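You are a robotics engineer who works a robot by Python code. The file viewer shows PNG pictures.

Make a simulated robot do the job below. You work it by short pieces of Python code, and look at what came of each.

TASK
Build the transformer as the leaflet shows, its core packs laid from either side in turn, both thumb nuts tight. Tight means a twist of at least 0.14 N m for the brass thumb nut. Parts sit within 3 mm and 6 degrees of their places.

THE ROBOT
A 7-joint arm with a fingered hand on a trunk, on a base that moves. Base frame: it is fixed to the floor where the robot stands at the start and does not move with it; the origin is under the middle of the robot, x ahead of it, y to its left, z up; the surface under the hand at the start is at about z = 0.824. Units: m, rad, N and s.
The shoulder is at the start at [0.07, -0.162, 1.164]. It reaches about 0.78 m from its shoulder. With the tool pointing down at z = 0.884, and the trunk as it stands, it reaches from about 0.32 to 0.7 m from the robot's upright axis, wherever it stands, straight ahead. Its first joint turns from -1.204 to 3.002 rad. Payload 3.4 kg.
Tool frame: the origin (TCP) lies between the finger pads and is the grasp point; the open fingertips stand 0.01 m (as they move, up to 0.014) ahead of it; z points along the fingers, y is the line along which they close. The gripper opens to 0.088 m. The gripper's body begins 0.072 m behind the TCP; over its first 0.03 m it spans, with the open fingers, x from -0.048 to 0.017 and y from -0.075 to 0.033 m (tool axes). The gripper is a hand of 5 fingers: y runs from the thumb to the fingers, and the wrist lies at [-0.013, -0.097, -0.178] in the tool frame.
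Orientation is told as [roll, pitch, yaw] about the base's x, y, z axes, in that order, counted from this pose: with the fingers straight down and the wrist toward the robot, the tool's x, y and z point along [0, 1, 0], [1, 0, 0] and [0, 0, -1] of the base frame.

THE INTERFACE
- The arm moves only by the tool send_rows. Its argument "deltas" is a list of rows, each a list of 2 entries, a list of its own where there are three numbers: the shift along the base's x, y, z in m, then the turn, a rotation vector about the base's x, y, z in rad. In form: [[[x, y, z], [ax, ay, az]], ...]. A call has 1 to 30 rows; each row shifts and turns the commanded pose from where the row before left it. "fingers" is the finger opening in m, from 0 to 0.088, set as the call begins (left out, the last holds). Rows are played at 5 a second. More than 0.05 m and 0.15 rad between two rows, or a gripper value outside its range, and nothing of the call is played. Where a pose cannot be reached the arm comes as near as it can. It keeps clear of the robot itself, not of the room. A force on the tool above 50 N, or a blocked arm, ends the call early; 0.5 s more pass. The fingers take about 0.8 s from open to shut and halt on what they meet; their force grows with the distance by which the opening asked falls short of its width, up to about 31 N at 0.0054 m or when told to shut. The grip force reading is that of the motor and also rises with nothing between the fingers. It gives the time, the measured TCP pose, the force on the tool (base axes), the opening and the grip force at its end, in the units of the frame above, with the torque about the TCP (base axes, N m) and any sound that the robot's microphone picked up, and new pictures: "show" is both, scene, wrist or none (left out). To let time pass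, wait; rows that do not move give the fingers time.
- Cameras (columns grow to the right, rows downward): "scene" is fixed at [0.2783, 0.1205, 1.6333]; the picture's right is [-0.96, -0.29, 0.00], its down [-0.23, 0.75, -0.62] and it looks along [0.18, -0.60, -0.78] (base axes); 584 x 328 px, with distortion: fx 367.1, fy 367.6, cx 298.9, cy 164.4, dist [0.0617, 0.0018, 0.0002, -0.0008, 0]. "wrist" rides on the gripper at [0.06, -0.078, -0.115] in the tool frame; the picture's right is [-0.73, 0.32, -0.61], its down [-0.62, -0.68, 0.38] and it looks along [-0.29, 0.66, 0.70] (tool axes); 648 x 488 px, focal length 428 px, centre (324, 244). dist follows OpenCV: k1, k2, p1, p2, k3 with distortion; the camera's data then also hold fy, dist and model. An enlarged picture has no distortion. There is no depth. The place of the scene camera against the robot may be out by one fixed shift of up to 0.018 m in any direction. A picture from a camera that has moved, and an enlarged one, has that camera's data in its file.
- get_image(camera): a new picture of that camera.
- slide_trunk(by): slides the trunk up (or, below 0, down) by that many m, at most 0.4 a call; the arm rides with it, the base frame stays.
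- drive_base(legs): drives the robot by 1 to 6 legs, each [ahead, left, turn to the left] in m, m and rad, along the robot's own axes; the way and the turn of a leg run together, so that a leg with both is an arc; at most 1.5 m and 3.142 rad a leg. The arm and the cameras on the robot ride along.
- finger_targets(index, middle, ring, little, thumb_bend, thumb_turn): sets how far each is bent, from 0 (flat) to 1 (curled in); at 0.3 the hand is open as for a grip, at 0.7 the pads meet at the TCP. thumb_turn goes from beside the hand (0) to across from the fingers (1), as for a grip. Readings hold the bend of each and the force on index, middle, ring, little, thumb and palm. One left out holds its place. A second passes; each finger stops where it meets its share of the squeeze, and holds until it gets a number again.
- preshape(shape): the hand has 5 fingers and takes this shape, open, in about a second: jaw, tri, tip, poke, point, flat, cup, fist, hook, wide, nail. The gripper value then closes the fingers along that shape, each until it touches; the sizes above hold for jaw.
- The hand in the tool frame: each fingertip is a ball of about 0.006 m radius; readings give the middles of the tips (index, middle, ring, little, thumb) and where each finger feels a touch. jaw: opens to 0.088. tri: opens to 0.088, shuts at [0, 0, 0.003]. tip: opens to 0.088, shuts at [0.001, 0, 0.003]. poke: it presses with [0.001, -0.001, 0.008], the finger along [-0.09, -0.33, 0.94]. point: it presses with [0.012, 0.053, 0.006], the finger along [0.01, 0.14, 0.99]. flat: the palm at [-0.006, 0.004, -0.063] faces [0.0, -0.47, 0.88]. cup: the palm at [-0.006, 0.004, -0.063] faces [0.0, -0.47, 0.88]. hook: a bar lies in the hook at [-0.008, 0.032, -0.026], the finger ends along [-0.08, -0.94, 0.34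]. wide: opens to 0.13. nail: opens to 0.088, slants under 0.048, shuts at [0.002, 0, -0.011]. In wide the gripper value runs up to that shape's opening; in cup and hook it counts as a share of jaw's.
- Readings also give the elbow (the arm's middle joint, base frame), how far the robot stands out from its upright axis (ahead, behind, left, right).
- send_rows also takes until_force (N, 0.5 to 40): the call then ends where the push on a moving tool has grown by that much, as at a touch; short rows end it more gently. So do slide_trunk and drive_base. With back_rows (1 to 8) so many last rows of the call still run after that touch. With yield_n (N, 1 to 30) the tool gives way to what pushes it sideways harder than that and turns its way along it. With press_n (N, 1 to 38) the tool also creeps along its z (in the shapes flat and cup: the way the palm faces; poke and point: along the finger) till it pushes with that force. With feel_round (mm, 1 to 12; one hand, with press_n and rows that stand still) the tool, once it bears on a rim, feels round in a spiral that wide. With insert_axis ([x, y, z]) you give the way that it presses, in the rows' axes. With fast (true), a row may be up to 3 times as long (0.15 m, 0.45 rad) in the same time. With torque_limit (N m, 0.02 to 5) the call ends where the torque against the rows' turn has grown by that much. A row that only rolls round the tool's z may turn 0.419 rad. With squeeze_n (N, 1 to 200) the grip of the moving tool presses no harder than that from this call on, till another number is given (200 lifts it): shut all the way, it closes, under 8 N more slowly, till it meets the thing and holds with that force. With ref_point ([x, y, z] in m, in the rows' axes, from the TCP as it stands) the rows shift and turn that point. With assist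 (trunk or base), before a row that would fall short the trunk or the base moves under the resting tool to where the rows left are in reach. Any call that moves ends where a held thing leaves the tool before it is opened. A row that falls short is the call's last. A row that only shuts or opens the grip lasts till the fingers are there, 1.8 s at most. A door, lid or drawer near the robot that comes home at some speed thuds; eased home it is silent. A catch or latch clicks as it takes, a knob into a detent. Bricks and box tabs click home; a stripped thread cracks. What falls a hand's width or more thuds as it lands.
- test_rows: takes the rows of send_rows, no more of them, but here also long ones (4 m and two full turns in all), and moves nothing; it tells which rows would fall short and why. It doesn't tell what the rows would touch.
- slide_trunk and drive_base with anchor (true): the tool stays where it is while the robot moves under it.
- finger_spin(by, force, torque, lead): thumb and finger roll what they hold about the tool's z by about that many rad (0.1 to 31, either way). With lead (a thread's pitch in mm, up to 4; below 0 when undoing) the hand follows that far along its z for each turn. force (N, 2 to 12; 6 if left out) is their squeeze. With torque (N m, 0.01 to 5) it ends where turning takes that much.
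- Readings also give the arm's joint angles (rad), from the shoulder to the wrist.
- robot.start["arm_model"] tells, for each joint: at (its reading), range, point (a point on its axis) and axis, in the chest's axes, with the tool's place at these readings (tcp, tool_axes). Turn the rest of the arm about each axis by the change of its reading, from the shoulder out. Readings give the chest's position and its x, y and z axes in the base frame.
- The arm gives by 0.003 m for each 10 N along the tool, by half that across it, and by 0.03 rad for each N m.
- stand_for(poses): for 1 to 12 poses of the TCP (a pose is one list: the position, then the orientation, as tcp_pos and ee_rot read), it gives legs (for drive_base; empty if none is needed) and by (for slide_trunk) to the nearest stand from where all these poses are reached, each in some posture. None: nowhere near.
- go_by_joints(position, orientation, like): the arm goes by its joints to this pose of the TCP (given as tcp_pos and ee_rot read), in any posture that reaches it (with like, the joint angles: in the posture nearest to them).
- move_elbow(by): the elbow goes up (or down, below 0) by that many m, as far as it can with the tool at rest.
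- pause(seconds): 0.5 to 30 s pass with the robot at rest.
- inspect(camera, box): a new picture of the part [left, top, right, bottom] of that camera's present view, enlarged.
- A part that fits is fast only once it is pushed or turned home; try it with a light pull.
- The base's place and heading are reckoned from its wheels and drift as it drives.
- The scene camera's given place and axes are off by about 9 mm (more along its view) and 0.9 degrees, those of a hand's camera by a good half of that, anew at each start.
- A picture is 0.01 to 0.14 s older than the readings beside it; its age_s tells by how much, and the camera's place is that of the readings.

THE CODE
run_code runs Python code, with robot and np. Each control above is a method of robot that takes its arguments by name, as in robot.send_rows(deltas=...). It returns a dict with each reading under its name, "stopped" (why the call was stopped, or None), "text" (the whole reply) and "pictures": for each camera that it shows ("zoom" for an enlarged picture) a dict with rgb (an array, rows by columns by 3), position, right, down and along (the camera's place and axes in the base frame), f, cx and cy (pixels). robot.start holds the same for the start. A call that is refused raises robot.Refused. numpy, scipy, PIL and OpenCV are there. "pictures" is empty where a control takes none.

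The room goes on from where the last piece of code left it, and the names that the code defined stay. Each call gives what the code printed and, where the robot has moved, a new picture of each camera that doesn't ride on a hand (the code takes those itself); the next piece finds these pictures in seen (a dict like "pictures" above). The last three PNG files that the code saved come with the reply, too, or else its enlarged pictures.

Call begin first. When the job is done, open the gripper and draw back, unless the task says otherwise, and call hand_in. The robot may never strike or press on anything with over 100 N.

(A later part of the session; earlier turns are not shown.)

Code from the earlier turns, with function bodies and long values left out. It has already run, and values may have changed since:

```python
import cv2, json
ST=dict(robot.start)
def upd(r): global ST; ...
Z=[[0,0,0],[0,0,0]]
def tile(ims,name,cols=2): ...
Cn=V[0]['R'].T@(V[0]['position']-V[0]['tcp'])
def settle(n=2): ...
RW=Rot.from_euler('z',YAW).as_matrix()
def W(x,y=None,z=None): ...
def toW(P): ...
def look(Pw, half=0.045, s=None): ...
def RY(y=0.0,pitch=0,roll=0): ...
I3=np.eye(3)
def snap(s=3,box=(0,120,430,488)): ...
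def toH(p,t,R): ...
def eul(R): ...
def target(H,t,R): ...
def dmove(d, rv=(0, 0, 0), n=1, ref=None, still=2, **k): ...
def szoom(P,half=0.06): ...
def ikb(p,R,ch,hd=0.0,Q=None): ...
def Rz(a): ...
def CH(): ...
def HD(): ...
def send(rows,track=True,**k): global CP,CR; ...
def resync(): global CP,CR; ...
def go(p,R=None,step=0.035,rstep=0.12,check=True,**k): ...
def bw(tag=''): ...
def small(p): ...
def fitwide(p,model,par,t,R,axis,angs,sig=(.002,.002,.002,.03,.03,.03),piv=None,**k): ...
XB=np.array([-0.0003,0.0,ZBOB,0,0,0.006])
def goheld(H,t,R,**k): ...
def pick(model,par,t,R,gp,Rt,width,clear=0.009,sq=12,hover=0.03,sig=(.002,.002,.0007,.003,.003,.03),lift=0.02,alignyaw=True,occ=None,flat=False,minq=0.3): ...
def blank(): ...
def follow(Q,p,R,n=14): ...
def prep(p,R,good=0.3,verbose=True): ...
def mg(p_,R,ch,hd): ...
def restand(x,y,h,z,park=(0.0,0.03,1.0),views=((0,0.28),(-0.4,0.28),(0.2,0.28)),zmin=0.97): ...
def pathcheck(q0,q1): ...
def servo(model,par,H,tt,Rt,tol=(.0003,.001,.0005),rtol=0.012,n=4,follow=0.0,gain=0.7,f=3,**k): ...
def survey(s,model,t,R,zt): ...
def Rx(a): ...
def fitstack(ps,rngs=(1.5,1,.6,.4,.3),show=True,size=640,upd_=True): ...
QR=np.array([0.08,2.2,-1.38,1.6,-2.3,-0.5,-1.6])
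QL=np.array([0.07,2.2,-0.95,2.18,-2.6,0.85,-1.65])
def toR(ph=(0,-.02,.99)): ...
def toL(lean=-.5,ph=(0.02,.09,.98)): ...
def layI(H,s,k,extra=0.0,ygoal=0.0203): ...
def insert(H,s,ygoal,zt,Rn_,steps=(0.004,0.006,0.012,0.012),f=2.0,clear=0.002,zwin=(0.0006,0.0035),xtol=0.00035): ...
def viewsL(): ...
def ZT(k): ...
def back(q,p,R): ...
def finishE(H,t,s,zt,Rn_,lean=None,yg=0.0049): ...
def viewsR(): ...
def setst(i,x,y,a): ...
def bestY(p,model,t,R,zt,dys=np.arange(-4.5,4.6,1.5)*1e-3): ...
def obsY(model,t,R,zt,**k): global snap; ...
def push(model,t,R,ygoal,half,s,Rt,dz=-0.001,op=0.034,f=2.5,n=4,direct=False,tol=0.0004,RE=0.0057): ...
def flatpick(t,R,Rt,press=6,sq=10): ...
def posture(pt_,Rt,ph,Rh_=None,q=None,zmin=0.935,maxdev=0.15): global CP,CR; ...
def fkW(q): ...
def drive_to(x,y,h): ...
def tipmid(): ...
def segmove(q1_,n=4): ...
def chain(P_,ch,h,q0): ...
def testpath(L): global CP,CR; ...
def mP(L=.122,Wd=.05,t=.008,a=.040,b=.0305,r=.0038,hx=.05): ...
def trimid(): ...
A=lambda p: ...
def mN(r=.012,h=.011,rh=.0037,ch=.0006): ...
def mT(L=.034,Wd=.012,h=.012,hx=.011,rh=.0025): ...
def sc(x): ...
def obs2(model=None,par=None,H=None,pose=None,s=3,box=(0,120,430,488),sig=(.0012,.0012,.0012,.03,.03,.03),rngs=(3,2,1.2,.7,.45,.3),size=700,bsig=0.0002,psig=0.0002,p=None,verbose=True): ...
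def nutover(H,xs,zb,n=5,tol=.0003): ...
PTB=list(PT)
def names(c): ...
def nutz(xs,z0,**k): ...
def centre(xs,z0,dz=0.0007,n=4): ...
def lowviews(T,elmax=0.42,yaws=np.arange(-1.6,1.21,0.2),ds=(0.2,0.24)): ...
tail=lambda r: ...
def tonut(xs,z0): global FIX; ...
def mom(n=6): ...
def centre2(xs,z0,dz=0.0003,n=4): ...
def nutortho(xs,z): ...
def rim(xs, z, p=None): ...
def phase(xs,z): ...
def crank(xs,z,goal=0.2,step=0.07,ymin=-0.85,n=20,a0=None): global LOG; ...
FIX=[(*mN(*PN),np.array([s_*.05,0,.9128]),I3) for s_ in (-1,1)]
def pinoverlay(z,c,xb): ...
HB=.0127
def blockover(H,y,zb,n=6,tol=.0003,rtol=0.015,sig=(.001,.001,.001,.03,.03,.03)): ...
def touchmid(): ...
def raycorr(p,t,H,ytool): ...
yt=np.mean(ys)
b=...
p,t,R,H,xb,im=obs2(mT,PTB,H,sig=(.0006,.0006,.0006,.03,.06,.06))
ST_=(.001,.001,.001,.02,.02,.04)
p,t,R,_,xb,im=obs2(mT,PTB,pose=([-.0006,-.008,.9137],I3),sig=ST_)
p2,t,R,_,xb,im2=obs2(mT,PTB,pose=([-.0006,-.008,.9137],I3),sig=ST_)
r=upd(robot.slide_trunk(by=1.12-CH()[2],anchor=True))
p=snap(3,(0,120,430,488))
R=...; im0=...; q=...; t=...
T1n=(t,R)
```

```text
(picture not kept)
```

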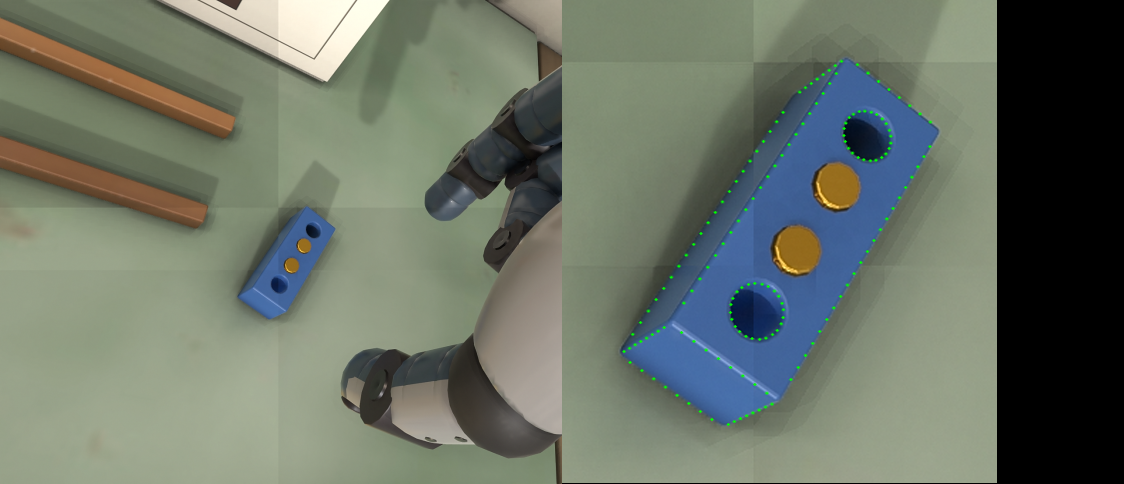

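```python
blank()
yb=eul(T1n[1])[2]
p,t,R,H,im=pick(mT,PTB,T1n[0],Rz(yb),[0,0,-.0038],RY(yb),0.0338,clear=0.005,sq=8,sig=(.002,.002,.0007,.003,.003,.03),hover=0.022,minq=0.25)
print(ST['joint angles'])
tile([small(p),im],'a.png')
```

```text
seen [ 116.9 -146.6  838.6] [ 0.0009 -0.0006 -0.3524] [(122, 132)]
off [-0.4  0.1 -3. ] [(109, 132)]
off [-0.6  0.3 -0.1] [(110, 132)]
shut W [ 116.9 -147.1  839.1] [ 0.003  0.003 -0.352] F [-0.  -0.  -0.1] w 0.0291 g 7.6  touch: [[-0.0002, 0.0169, 0.0022], -, -, -, [0.0001, -0.0169, 0.0021]]
lifted W [ 116.1 -145.2  858.5] [ 0.003  0.003 -0.352] F [-0.1 -0.3  0.2] w 0.0291 g 8.0  touch: [[-0.0004, 0.0166, 0.0026], -, -, -, [-0.0005, -0.0177, 0.0019]]
[0.0007, 0.0205, 0.0034] [0.0008, -0.0222, 0.0021]
in hand [ 0.3 -1.  -0.6] at [ 115.  -145.2  858.9] [-0.007   0.0141 -0.3627] [(68, 132)]
[-0.719, 1.97, -0.777, 0.993, -2.463, -0.349, -1.0]
at 1860 s; pictures: scene, z.png, a.png
```

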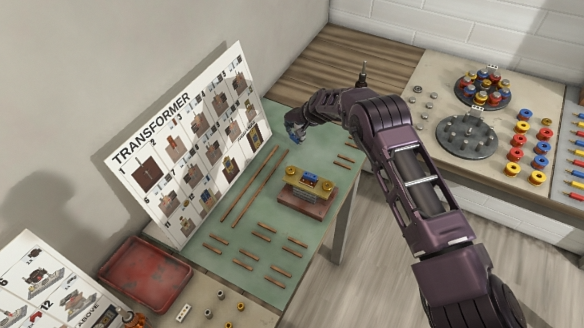

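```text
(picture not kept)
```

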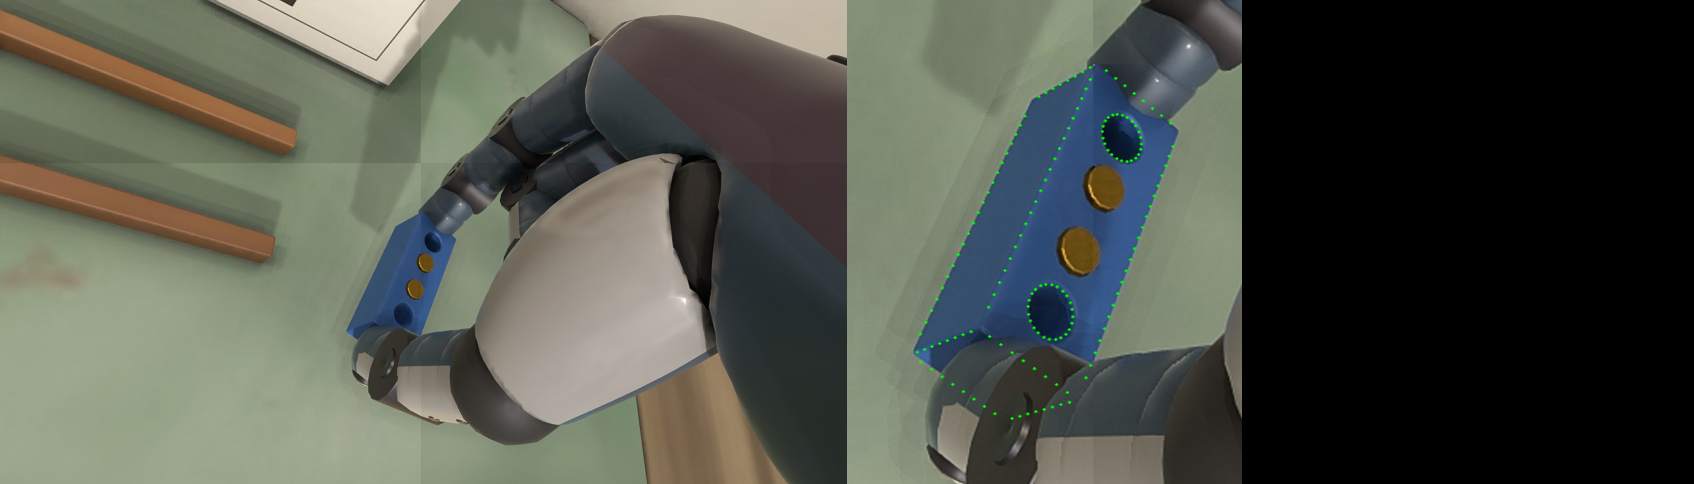

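```python
blank()
goheld(H,[.11,-.145,.95],R,step=0.02)
goheld(H,[0,.007,.955],I3,step=0.025); print(ST['joint angles'])
tp,Rt=target(H,[0,.007,.914],I3); print(prep(tp,RW@Rt))
goheld(H,[0,.008,.934],I3,step=0.008)
p,t,R,H,im=blockover(H,.0075,.9105); bw()
ys=[]
for i in range(6): settle(1); ys.append(touchmid()[1])
yt=np.mean(ys); print('touch mid',yt); b=raycorr(p,t,H,yt)+R@[0,0,-HB]; print(np.round(b*1000,2))
tile([small(p),im],'a.png')
```

```text
[0.197, 2.395, -1.182, 1.995, -2.498, -0.051, -1.485]
prep: now 0.27 best 0.27 k 0 [ 0.32  2.25 -1.25  1.99 -2.55  0.07 -1.53]
0.2740676139860002
cam [-0.3  1.   0.2] bob [-0.45 -0.42] plate [ -0.5  -0.3 898.4  -2.1   3.9] [(52, 65), (68, 71), (164, 197), (67, 70)] part [  0.76   7.69 934.84] [-0.0052  0.0074  0.0005]
     bottom err [ 1.22  0.62 11.64] in hand [ 0.4 -1.  -0.7]
cam [-0.2  1.  -0.6] bob [-0.48 -0.44] plate [ -0.4  -0.4 898.5  -2.9   4.2] [(53, 65), (52, 64), (161, 182), (78, 82)] part [ -0.69   7.03 924.53] [-0.0084  0.0122  0.0272]
     bottom err [-0.29 -0.08  1.33] in hand [ 0.5 -1.6 -1. ]
cam [-0.5  0.   0.3] bob [-0.51 -0.41] plate [ -0.4  -0.4 898.4  -2.7   4.3] [(53, 66), (53, 68), (164, 181), (69, 74)] part [ -1.63   8.51 924.  ] [-0.0076 -0.0023 -0.0081]
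     bottom err [-1.05  1.41  0.8 ] in hand [ 1.2 -1.9 -1.6]
cam [-0.6  1.5  0.7] bob [-0.54 -0.4 ] plate [ -0.4  -0.4 898.4  -2.6   4. ] [(50, 65), (54, 70), (159, 182), (70, 74)] part [ -1.08   7.7  923.44] [-0.0106 -0.0093 -0.0054]
     bottom err [-0.41  0.56  0.25] in hand [ 1.4 -2.3 -2.1]
cam [-0.5  0.3  0.1] bob [-0.47 -0.41] plate [ -0.4  -0.4 898.5  -2.4   4.2] [(51, 65), (56, 70), (159, 182), (70, 74)] part [ -1.15   6.9  923.16] [ 0.0081 -0.0116 -0.0046]
     bottom err [-0.46  0.   -0.04] in hand [ 1.5 -2.5 -2.3]
cam [-0.5 -0.2  0. ] bob [-0.49 -0.42] plate [ -0.4  -0.4 898.5  -2.3   4.3] [(51, 65), (55, 70), (160, 182), (70, 74)] part [ -0.97   6.92 923.61] [-0.0003 -0.0038 -0.0048]
     bottom err [-0.37 -0.08  0.41] in hand [ 1.5 -2.5 -2.4]
cam [-0.5 -0.1  0. ] bob [-0.47 -0.43] plate [ -0.4  -0.4 898.5  -2.3   4.3] [(50, 65), (55, 70), (159, 182), (70, 74)] part [ -1.02   7.05 923.6 ] [-0.0018 -0.0023 -0.0052]
     bottom err [-0.44  0.03  0.4 ] in hand [ 1.6 -2.5 -2.4]
 W [  2.2   6.1 920.7] [ 0.016 -0.014 -0.005] F [-0.1  0.  -0.4] w 0.0286 g 7.8  touch: [[-0.0002, 0.0165, 0.003], -, -, -, [-0.0004, -0.0178, 0.0026]]
touch mid -0.0011166666666666666
[  0.47   5.93 908.7 ]
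at 1873 s; pictures: scene, z.png, a.png
```

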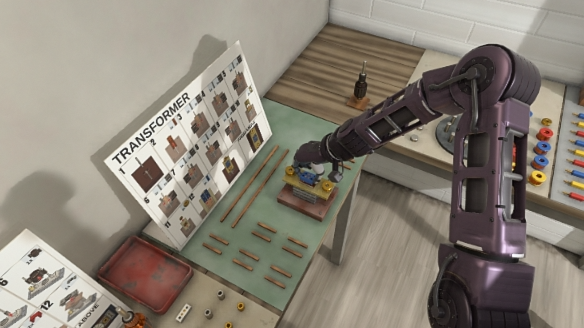

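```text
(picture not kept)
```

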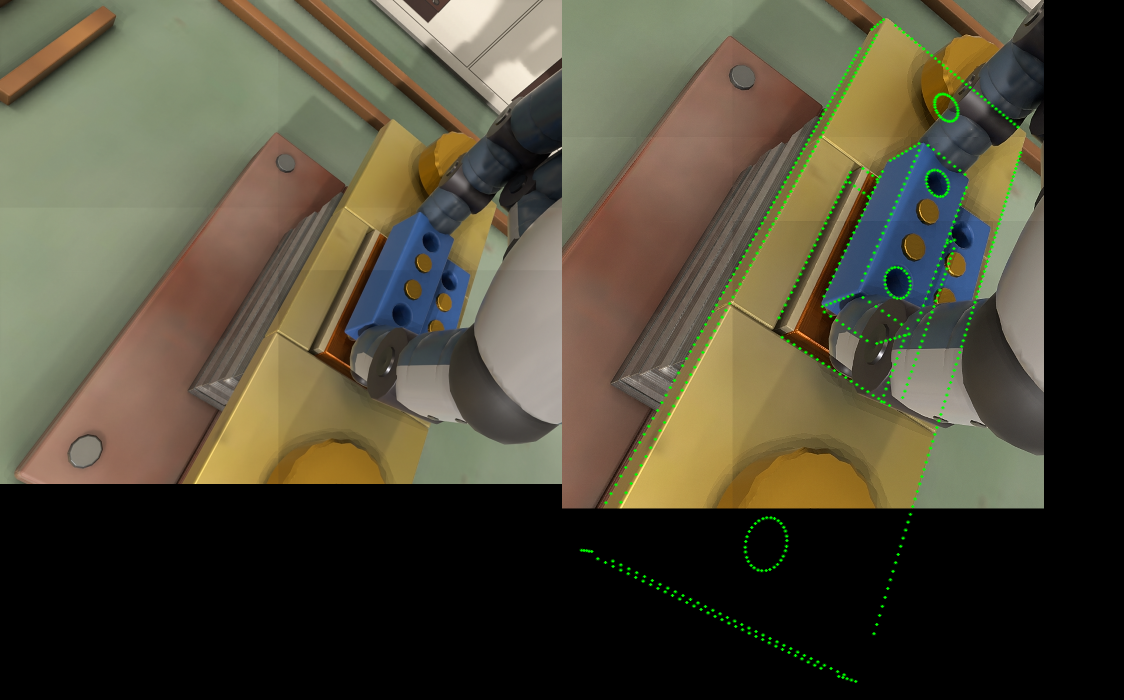

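```python
blank()
def obsB(H,yt,sig=(.0006,.0006,.0006,.05,.05,.05)):
    p,t,R,H,xb,im=obs2(mT,PTB,H,sig=sig); t2=raycorr(p,t,H,yt); b=t2+R@[0,0,-HB]; print('     bottom',np.round(b*1000,2),'in hand',np.round(toH(p,t2,R)[0]*1000,1))
    return p,t2,R,toH(p,t2,R),b,im
H=toH(p,raycorr(p,t,H,yt),R); g2=np.array([XB[0],XB[1]+.0075])
for i in range(5):
    e=g2-b[:2]
    if np.abs(e).max()<0.0003: break
    dmove([e[0]*.65,e[1]*.65,0],until_force=2); settle(1); p,t,R,H,b,im=obsB(H,yt)
for i in range(9):
    e=(g2-b[:2])*0.5
    r=dmove([e[0],e[1],-0.0013],n=2,until_force=1.5); settle(3); bw()
    p,t,R,H,b,im=obsB(H,yt)
    if ST['mean force'][2]>1.0 or b[2]<0.9010 or np.abs(eul(R)[:2]).max()>0.1: break
tile([small(p),im],'a.png')
```

```text
cam [-0.3  1.5  0.6] bob [-0.49 -0.43] plate [ -0.3  -0.4 898.5  -2.4   4.2] [(50, 65), (55, 70), (159, 181), (66, 74)] part [  0.37   6.84 921.8 ] [ 0.0097 -0.0045 -0.0099]
     bottom [  0.29   7.07 909.32] in hand [ 0.7 -1.1 -0.6]
cam [ 0.2 -0.5 -0. ] bob [-0.49 -0.45] plate [ -0.3  -0.3 898.5  -0.8   3.5] [(22, 65), (51, 71), (98, 183), (70, 74)] part [  0.63   4.98 921.41] [ 0.0073 -0.0019 -0.0109]
     bottom [  0.73   5.02 908.61] in hand [ 0.7 -1.1 -0.6]
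cam [0.7 0.6 0.6] bob [-0.61 -0.46] plate [ -0.3  -0.3 898.6  -1.3   2.8] [(52, 65), (53, 63), (157, 181), (66, 74)] part [ -1.56   8.67 922.34] [ 0.009  -0.0028 -0.0119]
     bottom [ -1.48   8.75 909.57] in hand [ 0.7 -1.1 -0.5]
cam [-0.6  0.7 -0.5] bob [-0.51 -0.44] plate [ -0.2  -0.4 898.5  -1.4   3.8] [(52, 65), (50, 62), (151, 180), (68, 74)] part [ -1.1    7.38 921.52] [ 0.0074 -0.0023 -0.0115]
     bottom [ -1.03   7.44 908.76] in hand [ 0.7 -1.1 -0.6]
cam [-0.5  0.7 -0.6] bob [-0.47 -0.43] plate [ -0.4  -0.4 898.5  -2.6   4.3] [(50, 65), (51, 63), (158, 180), (67, 74)] part [ -0.97   7.45 921.56] [ 0.0078 -0.0025 -0.011 ]
     bottom [ -0.89   7.51 908.79] in hand [ 0.7 -1.1 -0.5]
 W [  2.2   5.4 919.6] [ 0.016 -0.014 -0.005] F [0.1 0.  0.4] w 0.0286 g 8.1  touch: [[-0.0003, 0.0162, 0.0034], -, -, -, [0.0, -0.0173, 0.0029]]
cam [-0.3  0.4 -0.3] bob [-0.45 -0.43] plate [ -0.4  -0.4 898.5  -2.6   4.2] [(50, 65), (50, 64), (157, 180), (67, 74)] part [  0.2    6.78 920.09] [ 0.0085 -0.0014 -0.0116]
     bottom [  0.25   6.87 907.35] in hand [ 0.7 -1.1 -0.6]
 W [  2.    5.2 919.2] [ 0.016 -0.014 -0.005] F [-0.4  0.3 -0. ] w 0.0286 g 7.8  touch: [[-0.0002, 0.0159, 0.0024], -, -, -, [0.0003, -0.0182, 0.0036]]
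cam [-0.4  0.3 -0.3] bob [-0.47 -0.44] plate [ -0.3  -0.4 898.5  -2.1   3.9] [(50, 65), (51, 63), (154, 179), (70, 74)] part [ -0.2    6.59 919.77] [ 0.0042  0.0002 -0.0107]
     bottom [ -0.12   6.58 906.95] in hand [ 0.7 -1.1 -0.6]
 W [  0.6   6.1 918.2] [ 0.016 -0.014 -0.005] F [ 0.  -0.2 -0.3] w 0.0286 g 8.0  touch: [[-0.0002, 0.0161, 0.003], -, -, -, [0.0002, -0.0187, 0.0028]]
cam [ 0.   0.7 -0.5] bob [-0.46 -0.44] plate [ -0.3  -0.4 898.5  -2.3   4.1] [(50, 65), (51, 61), (154, 176), (70, 74)] part [ -0.93   7.21 918.24] [ 0.0118 -0.0037 -0.0133]
     bottom [ -0.82   7.32 905.46] in hand [ 0.6 -1.1 -0.5]
 W [  0.3   6.5 915.8] [ 0.016 -0.014 -0.005] F [ 0.1 -0.1 -0. ] w 0.0286 g 8.0  touch: [[0.0012, 0.0165, 0.0026], -, -, -, [-0.0002, -0.0181, 0.0032]]
cam [-0.  -0.1  0.2] bob [-0.48 -0.42] plate [ -0.4  -0.4 898.5  -2.6   4.4] [(50, 65), (51, 57), (150, 173), (71, 74)] part [ -0.89   7.04 916.72] [ 0.0056 -0.0043 -0.0108]
     bottom [ -0.83   7.1  904.01] in hand [ 0.7 -1.1 -0.6]
 W [  0.5   6.6 915. ] [ 0.016 -0.014 -0.005] F [-0.3  0.1 -0.1] w 0.0286 g 8.1  touch: [[0.0, 0.0157, 0.0027], -, -, -, [0.0009, -0.0165, 0.0018]]
cam [0.1 0.2 0.2] bob [-0.5  -0.44] plate [ -0.4  -0.4 898.5  -2.6   4.5] [(55, 66), (35, 47), (151, 172), (64, 66)] part [ -1.11   7.34 916.22] [ 0.0033 -0.0281 -0.0337]
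     bottom [ -0.32   7.05 902.88] in hand [ 0.6 -1.1 -0.2]
 W [ -0.1   4.8 912.3] [ 0.016 -0.014 -0.005] F [0.1 0.4 0.1] w 0.0288 g 7.8  touch: [[-0.0011, 0.0167, 0.003], -, -, -, [0.0009, -0.0175, 0.0025]]
cam [0.4 0.7 1. ] bob [-0.51 -0.41] plate [ -0.3  -0.4 898.5  -2.    4.1] [(51, 66), (30, 36), (149, 168), (63, 64)] part [ -1.07   6.94 914.57] [ 0.0172 -0.0303 -0.0353]
     bottom [ -0.47   6.99 901.56] in hand [ 0.5 -1.1 -0.4]
 W [  0.8   7.8 913.7] [ 0.016 -0.013 -0.005] F [ 0.3 -0.1  1.8] w 0.0283 g 8.1  touch: [[-0.0008, 0.0151, 0.0029], -, -, -, [0.0003, -0.0182, 0.0029]]
cam [-0.3 -0.4  0.3] bob [-0.56 -0.46] plate [ -0.3  -0.3 898.6  -1.    3.1] [(52, 66), (27, 31), (145, 164), (62, 69)] part [ -0.94   6.89 914.42] [-0.0108 -0.0022 -0.0147]
     bottom [ -0.92   6.76 901.73] in hand [ 0.1 -1.1 -0.8]
at 1888 s; pictures: scene, z.png, a.png
```

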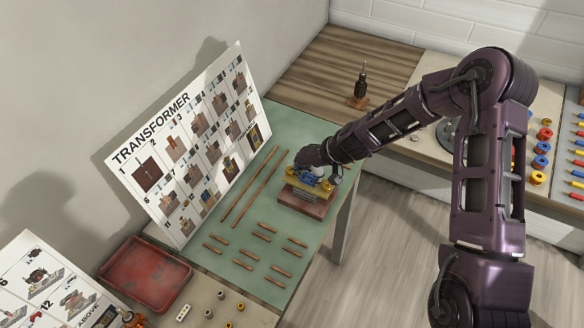

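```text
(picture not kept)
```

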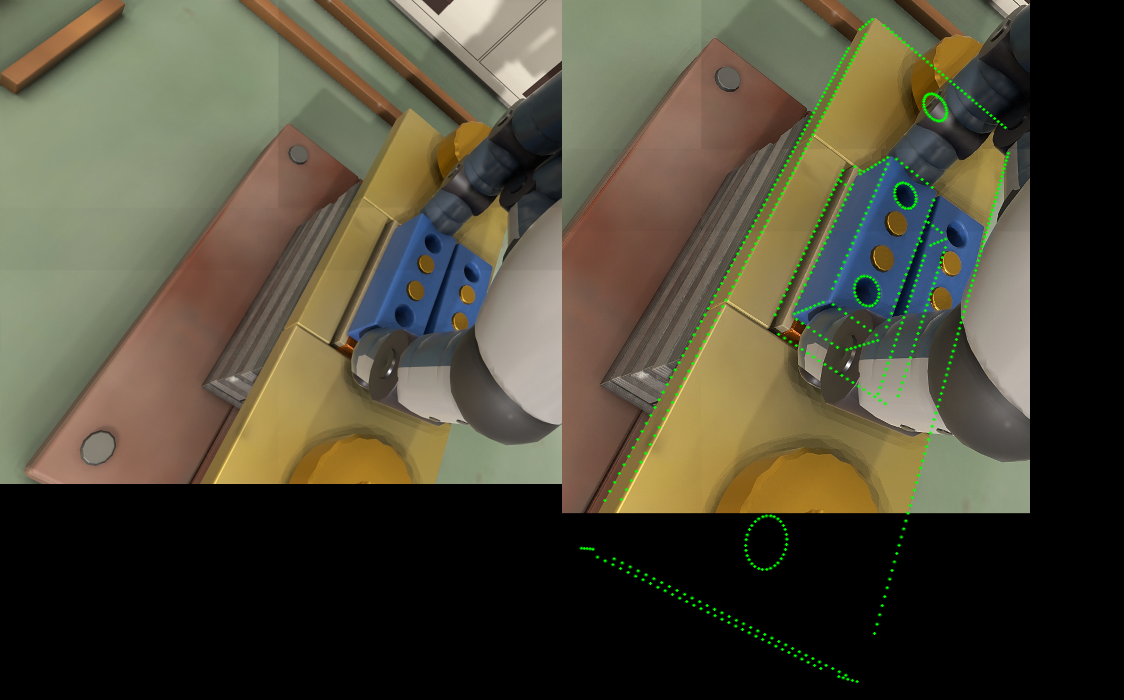

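```python
blank()
send([Z]*4,fingers=0.037); bw(); dmove([0,0,0.03],n=4)
go([-.015,-.03,.96],RY(0)); p2,t,R,_,xb,im2=obs2(mT,PTB,pose=([-.0006,.007,.9143],I3),sig=ST_); B2=(t,R)
FIX.append((*mT(*PTB),np.array([-.0006,.007,.9143]),Rz(eul(R)[2])))
r=upd(robot.slide_trunk(by=1.17-CH()[2],anchor=True)); resync()
lv=lowviews([0,.014,.903],elmax=0.45,yaws=np.arange(-1.4,-0.1,0.2))
for o in lv[:8]: print(o)
print(ST['joint angles'])
tile([im2],'a.png')
```

```text
W [  0.5   7.6 913.7] [ 0.016 -0.014 -0.005] F [-0.   0.1  0.6] w 0.0359 g 0.1 
cam [ 0.3 -0.3 -0.3] bob [-0.47 -0.49] plate [ -0.3  -0.2 898.3  -0.4   3.9] [(173, 188), (50, 61), (253, 285), (112, 132)] part [ -1.07   6.57 914.66] [ 0.0134  0.0149 -0.0064]
[0.36, 2.272, -1.36, 1.934, -2.475, -0.017, -1.653]
at 1893 s; pictures: scene, z.png, a.png
```

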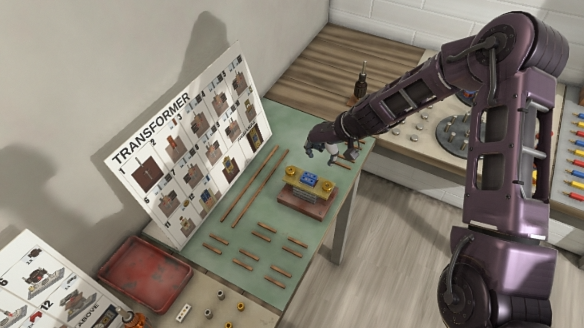

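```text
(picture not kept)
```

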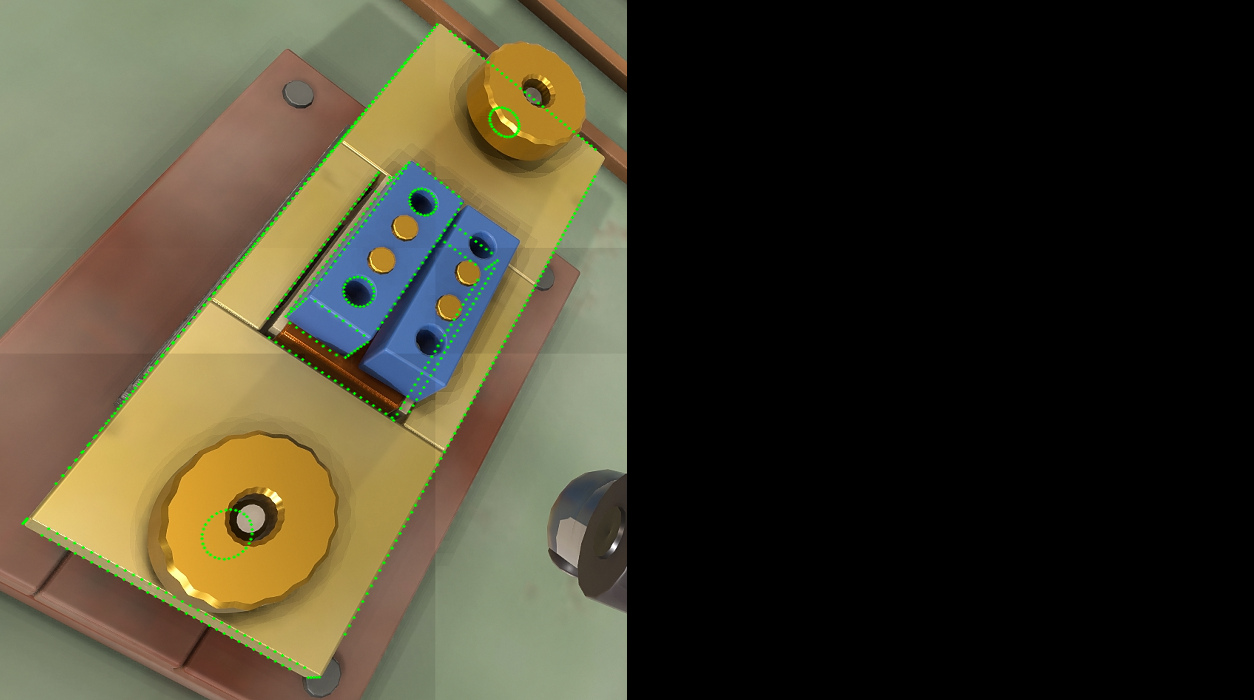

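```python
blank()
lv=lowviews([0,-.014,.903],elmax=0.42,yaws=np.arange(0.2,1.7,0.2))
for o in lv[:8]: print(o)
for ro in (-.5,-.7,-.9):
    for pw in ((0,.06,.94),(0.02,.07,.93),(0.03,.05,.945)):
        R_=RY(0,0,ro); cam=toW(W(pw)+R_@Cn); v=cam-np.array([0,.014,.903]); print(ro,pw,np.round(cam,3),round(np.arctan2(v[2],v[1]),2),round(ikb(W(pw),R_,CH(),HD(),Q=np.array([QL,QR],float))[1],2))
```

```text
(0.37, np.float64(0.4), -0.5, (200, 150), 0.2, 0.33, [-0.032, -0.103, 0.904], [1.01, 2.02, -2.19, 1.37, -2.19, -0.92, -2.47])
(0.34, np.float64(0.4), -0.5, (200, 150), 0.24, 0.33, [-0.065, -0.12, 0.917], [1.13, 2.15, -2.22, 1.37, -2.38, -0.92, -2.37])
(0.29, np.float64(0.4), -0.8, (150, 260), 0.24, 0.29, [-0.063, -0.101, 0.947], [1.41, 2.27, -2.28, 1.41, -2.4, -1.02, -2.44])
(0.28, np.float64(0.6), -0.5, (200, 150), 0.2, 0.33, [-0.013, -0.108, 0.904], [1.16, 1.9, -2.29, 1.06, -2.42, -1.13, -2.28])
(0.27, np.float64(0.2), -0.5, (200, 150), 0.24, 0.33, [-0.085, -0.105, 0.917], [1.13, 2.29, -2.2, 1.67, -2.13, -0.68, -2.61])
(0.23, np.float64(0.2), -0.65, (200, 150), 0.24, 0.18, [-0.086, -0.105, 0.902], [1.4, 2.34, -2.34, 1.59, -2.23, -0.75, -2.63])
(0.21, np.float64(0.6), -0.5, (200, 150), 0.24, 0.33, [-0.043, -0.131, 0.917], [1.23, 1.97, -2.33, 1.01, -2.52, -1.2, -2.23])
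(0.19, np.float64(0.4), -0.65, (200, 150), 0.24, 0.18, [-0.066, -0.121, 0.902], [1.47, 2.2, -2.38, 1.27, -2.49, -0.99, -2.37])
-0.5 (0, 0.06, 0.94) [-0.079  0.168  1.013] 0.62 0.22
-0.5 (0.02, 0.07, 0.93) [-0.059  0.178  1.003] 0.55 0.29
-0.5 (0.03, 0.05, 0.945) [-0.049  0.158  1.018] 0.68 0.34
-0.7 (0, 0.06, 0.94) [-0.079  0.18   0.991] 0.49 0.2
-0.7 (0.02, 0.07, 0.93) [-0.059  0.19   0.981] 0.42 0.25
-0.7 (0.03, 0.05, 0.945) [-0.049  0.17   0.996] 0.54 0.3
-0.9 (0, 0.06, 0.94) [-0.079  0.188  0.966] 0.35 0.12
-0.9 (0.02, 0.07, 0.93) [-0.059  0.198  0.956] 0.28 0.13
-0.9 (0.03, 0.05, 0.945) [-0.049  0.178  0.971] 0.39 0.18
at 1893 s; pictures: z.png
```

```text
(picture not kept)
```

```python
blank()
go([0.02,.05,.965],RY(0,0,-.4),step=0.025); go([0.02,.07,.935],RY(0,0,-.75),step=0.02); print(ST['joint angles'])
zl1=look([0,.014,.903],0.022); zl2=look([0,.02,.882],0.05)
go([0.0,.03,.975],RY(0,0,-.3),step=0.025); go([-.02,-.06,.97],RY(0.2,-.1,0),step=0.025); print(ST['joint angles'])
print(testpath([((-.03,-.11,.94),RY(0.5,-.4,0)),((-.025,-.11,.91),RY(0.55,-.5,0))]))
tile([A(zl1),A(zl2)],'a.png')
```

```text
[-0.374, 1.965, -0.33, 2.248, -2.571, 1.403, -1.698]
[0.473, 2.271, -1.517, 1.799, -2.447, -0.3, -1.922]
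every row is in reach
at 1899 s; pictures: scene, z.png, a.png
```

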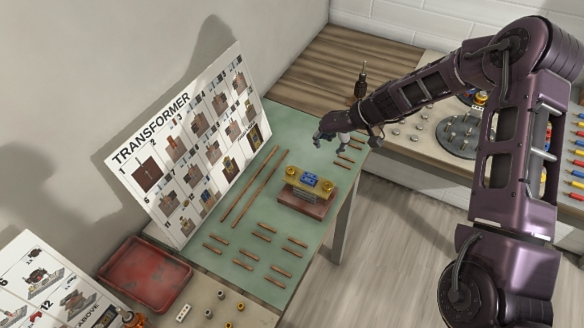

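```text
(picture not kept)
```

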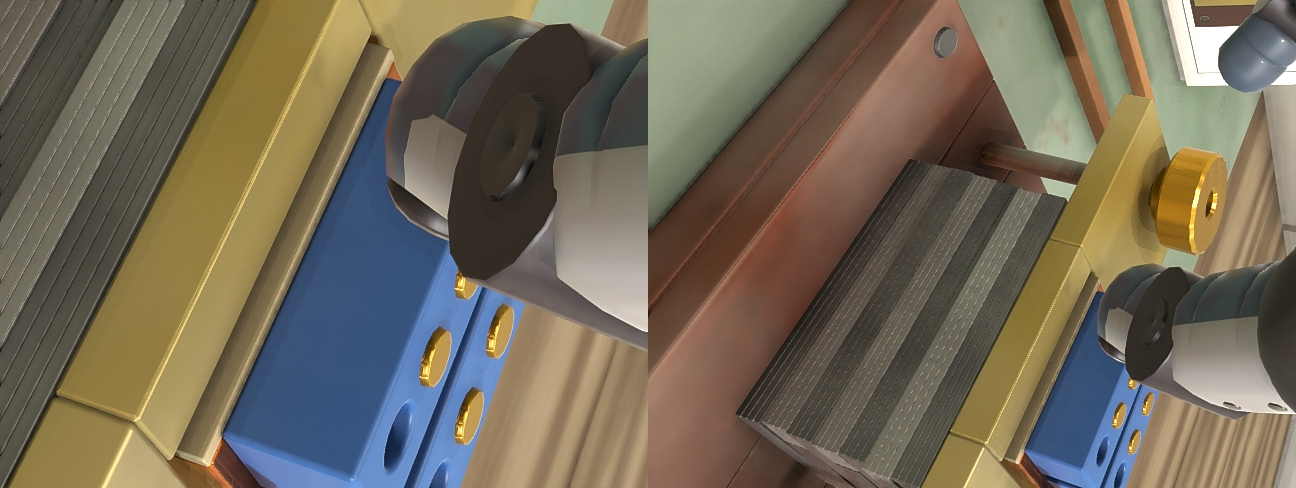

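```python
blank()
go([-.03,-.11,.945],RY(0.5,-.4,0),step=0.025); go([-.025,-.11,.91],RY(0.55,-.5,0),step=0.02); print(ST['joint angles'])
zr1=look([0,-.014,.903],0.022); zr2=look([0,0,.885],0.06)
tile([A(zr1),A(zr2)],'a.png')
```

```text
[1.054, 1.957, -2.224, 1.175, -2.353, -1.086, -2.337]
at 1901 s; pictures: scene, z.png, a.png
```

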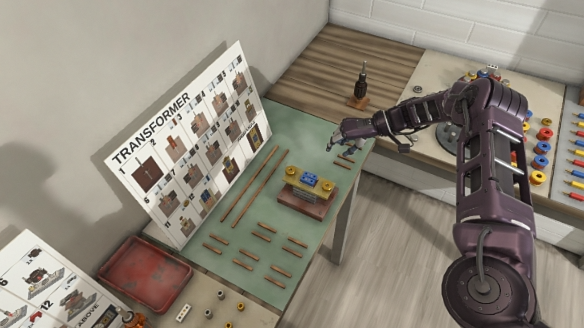

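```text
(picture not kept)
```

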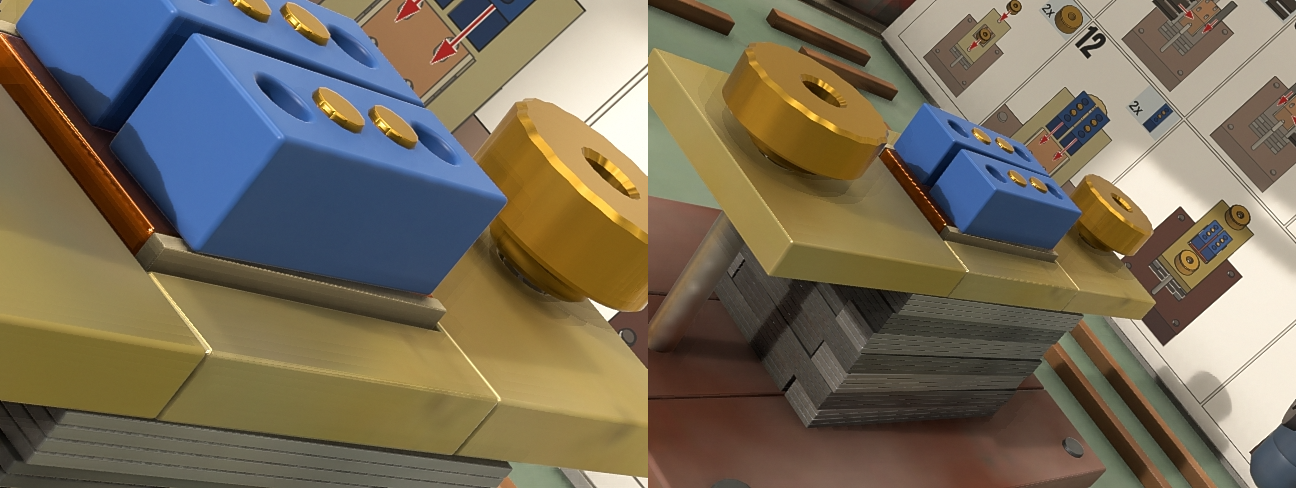

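```python
blank()
go([-.05,-.12,.97],RY(0.4,-.3,0),step=0.025); send([Z]*4,fingers=0.088)
go([-.09,-.12,1.03],RY(0.1),step=0.025); bw(); print(ST['joint angles'])
r=upd(robot.pause(seconds=2))
s1=np.asarray(robot.get_image(camera='scene')['pictures']['scene']['rgb']).astype(np.uint8); s0=np.asarray(robot.start['pictures']['scene']['rgb']).astype(np.uint8)
crop=lambda s: cv2.resize(s[60:328,90:400],None,fx=2.6,fy=2.6,interpolation=cv2.INTER_CUBIC)
tile([crop(s0),crop(s1)],'a.png')
sz=szoom(W(0,0,.89),0.07); tile([A(sz)],'b.png',1)
```

```text
W [ -90.2 -120.7 1029.2] [0.003 0.003 0.103] F [-0.1 -0.3  0.2] w 0.0801 g 0.0 
[0.265, 2.457, -1.663, 1.721, -2.419, -0.623, -1.82]
at 1914 s; pictures: scene, z.png, a.png, b.png
```

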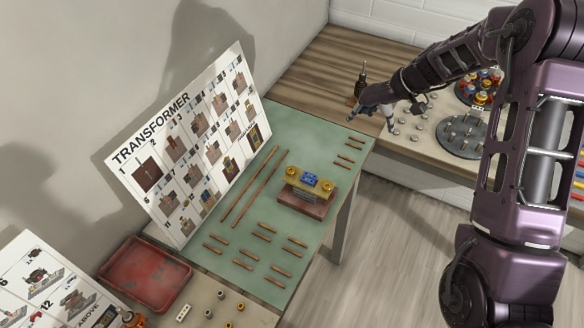

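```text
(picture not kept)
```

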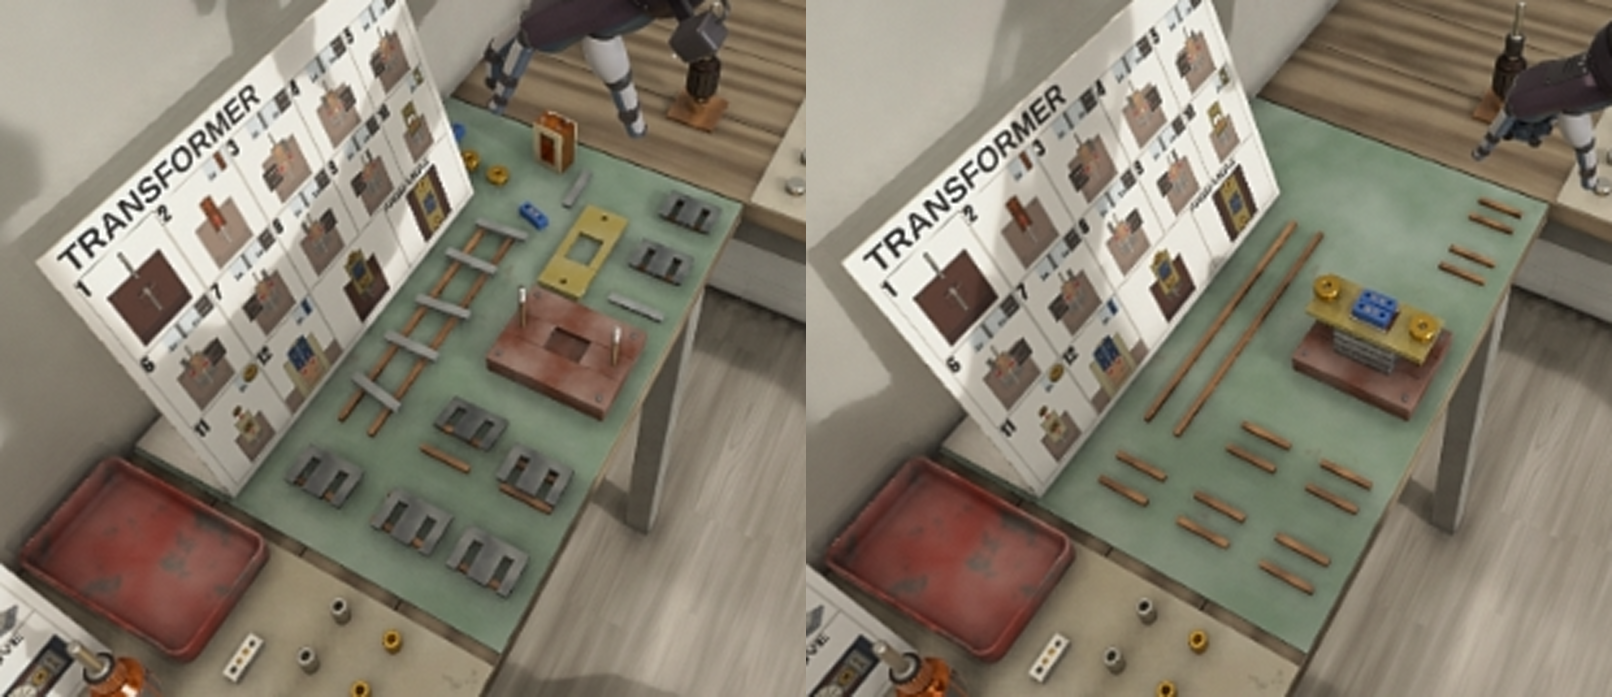

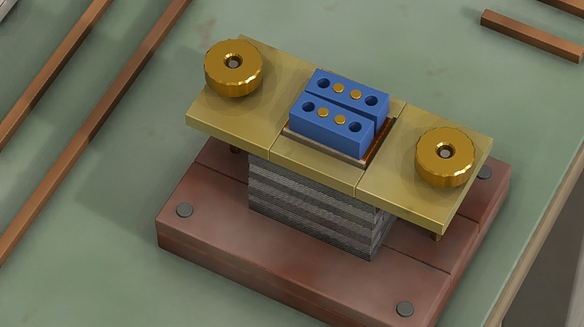

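Request:
hand_in()

```text
Handed in.
```

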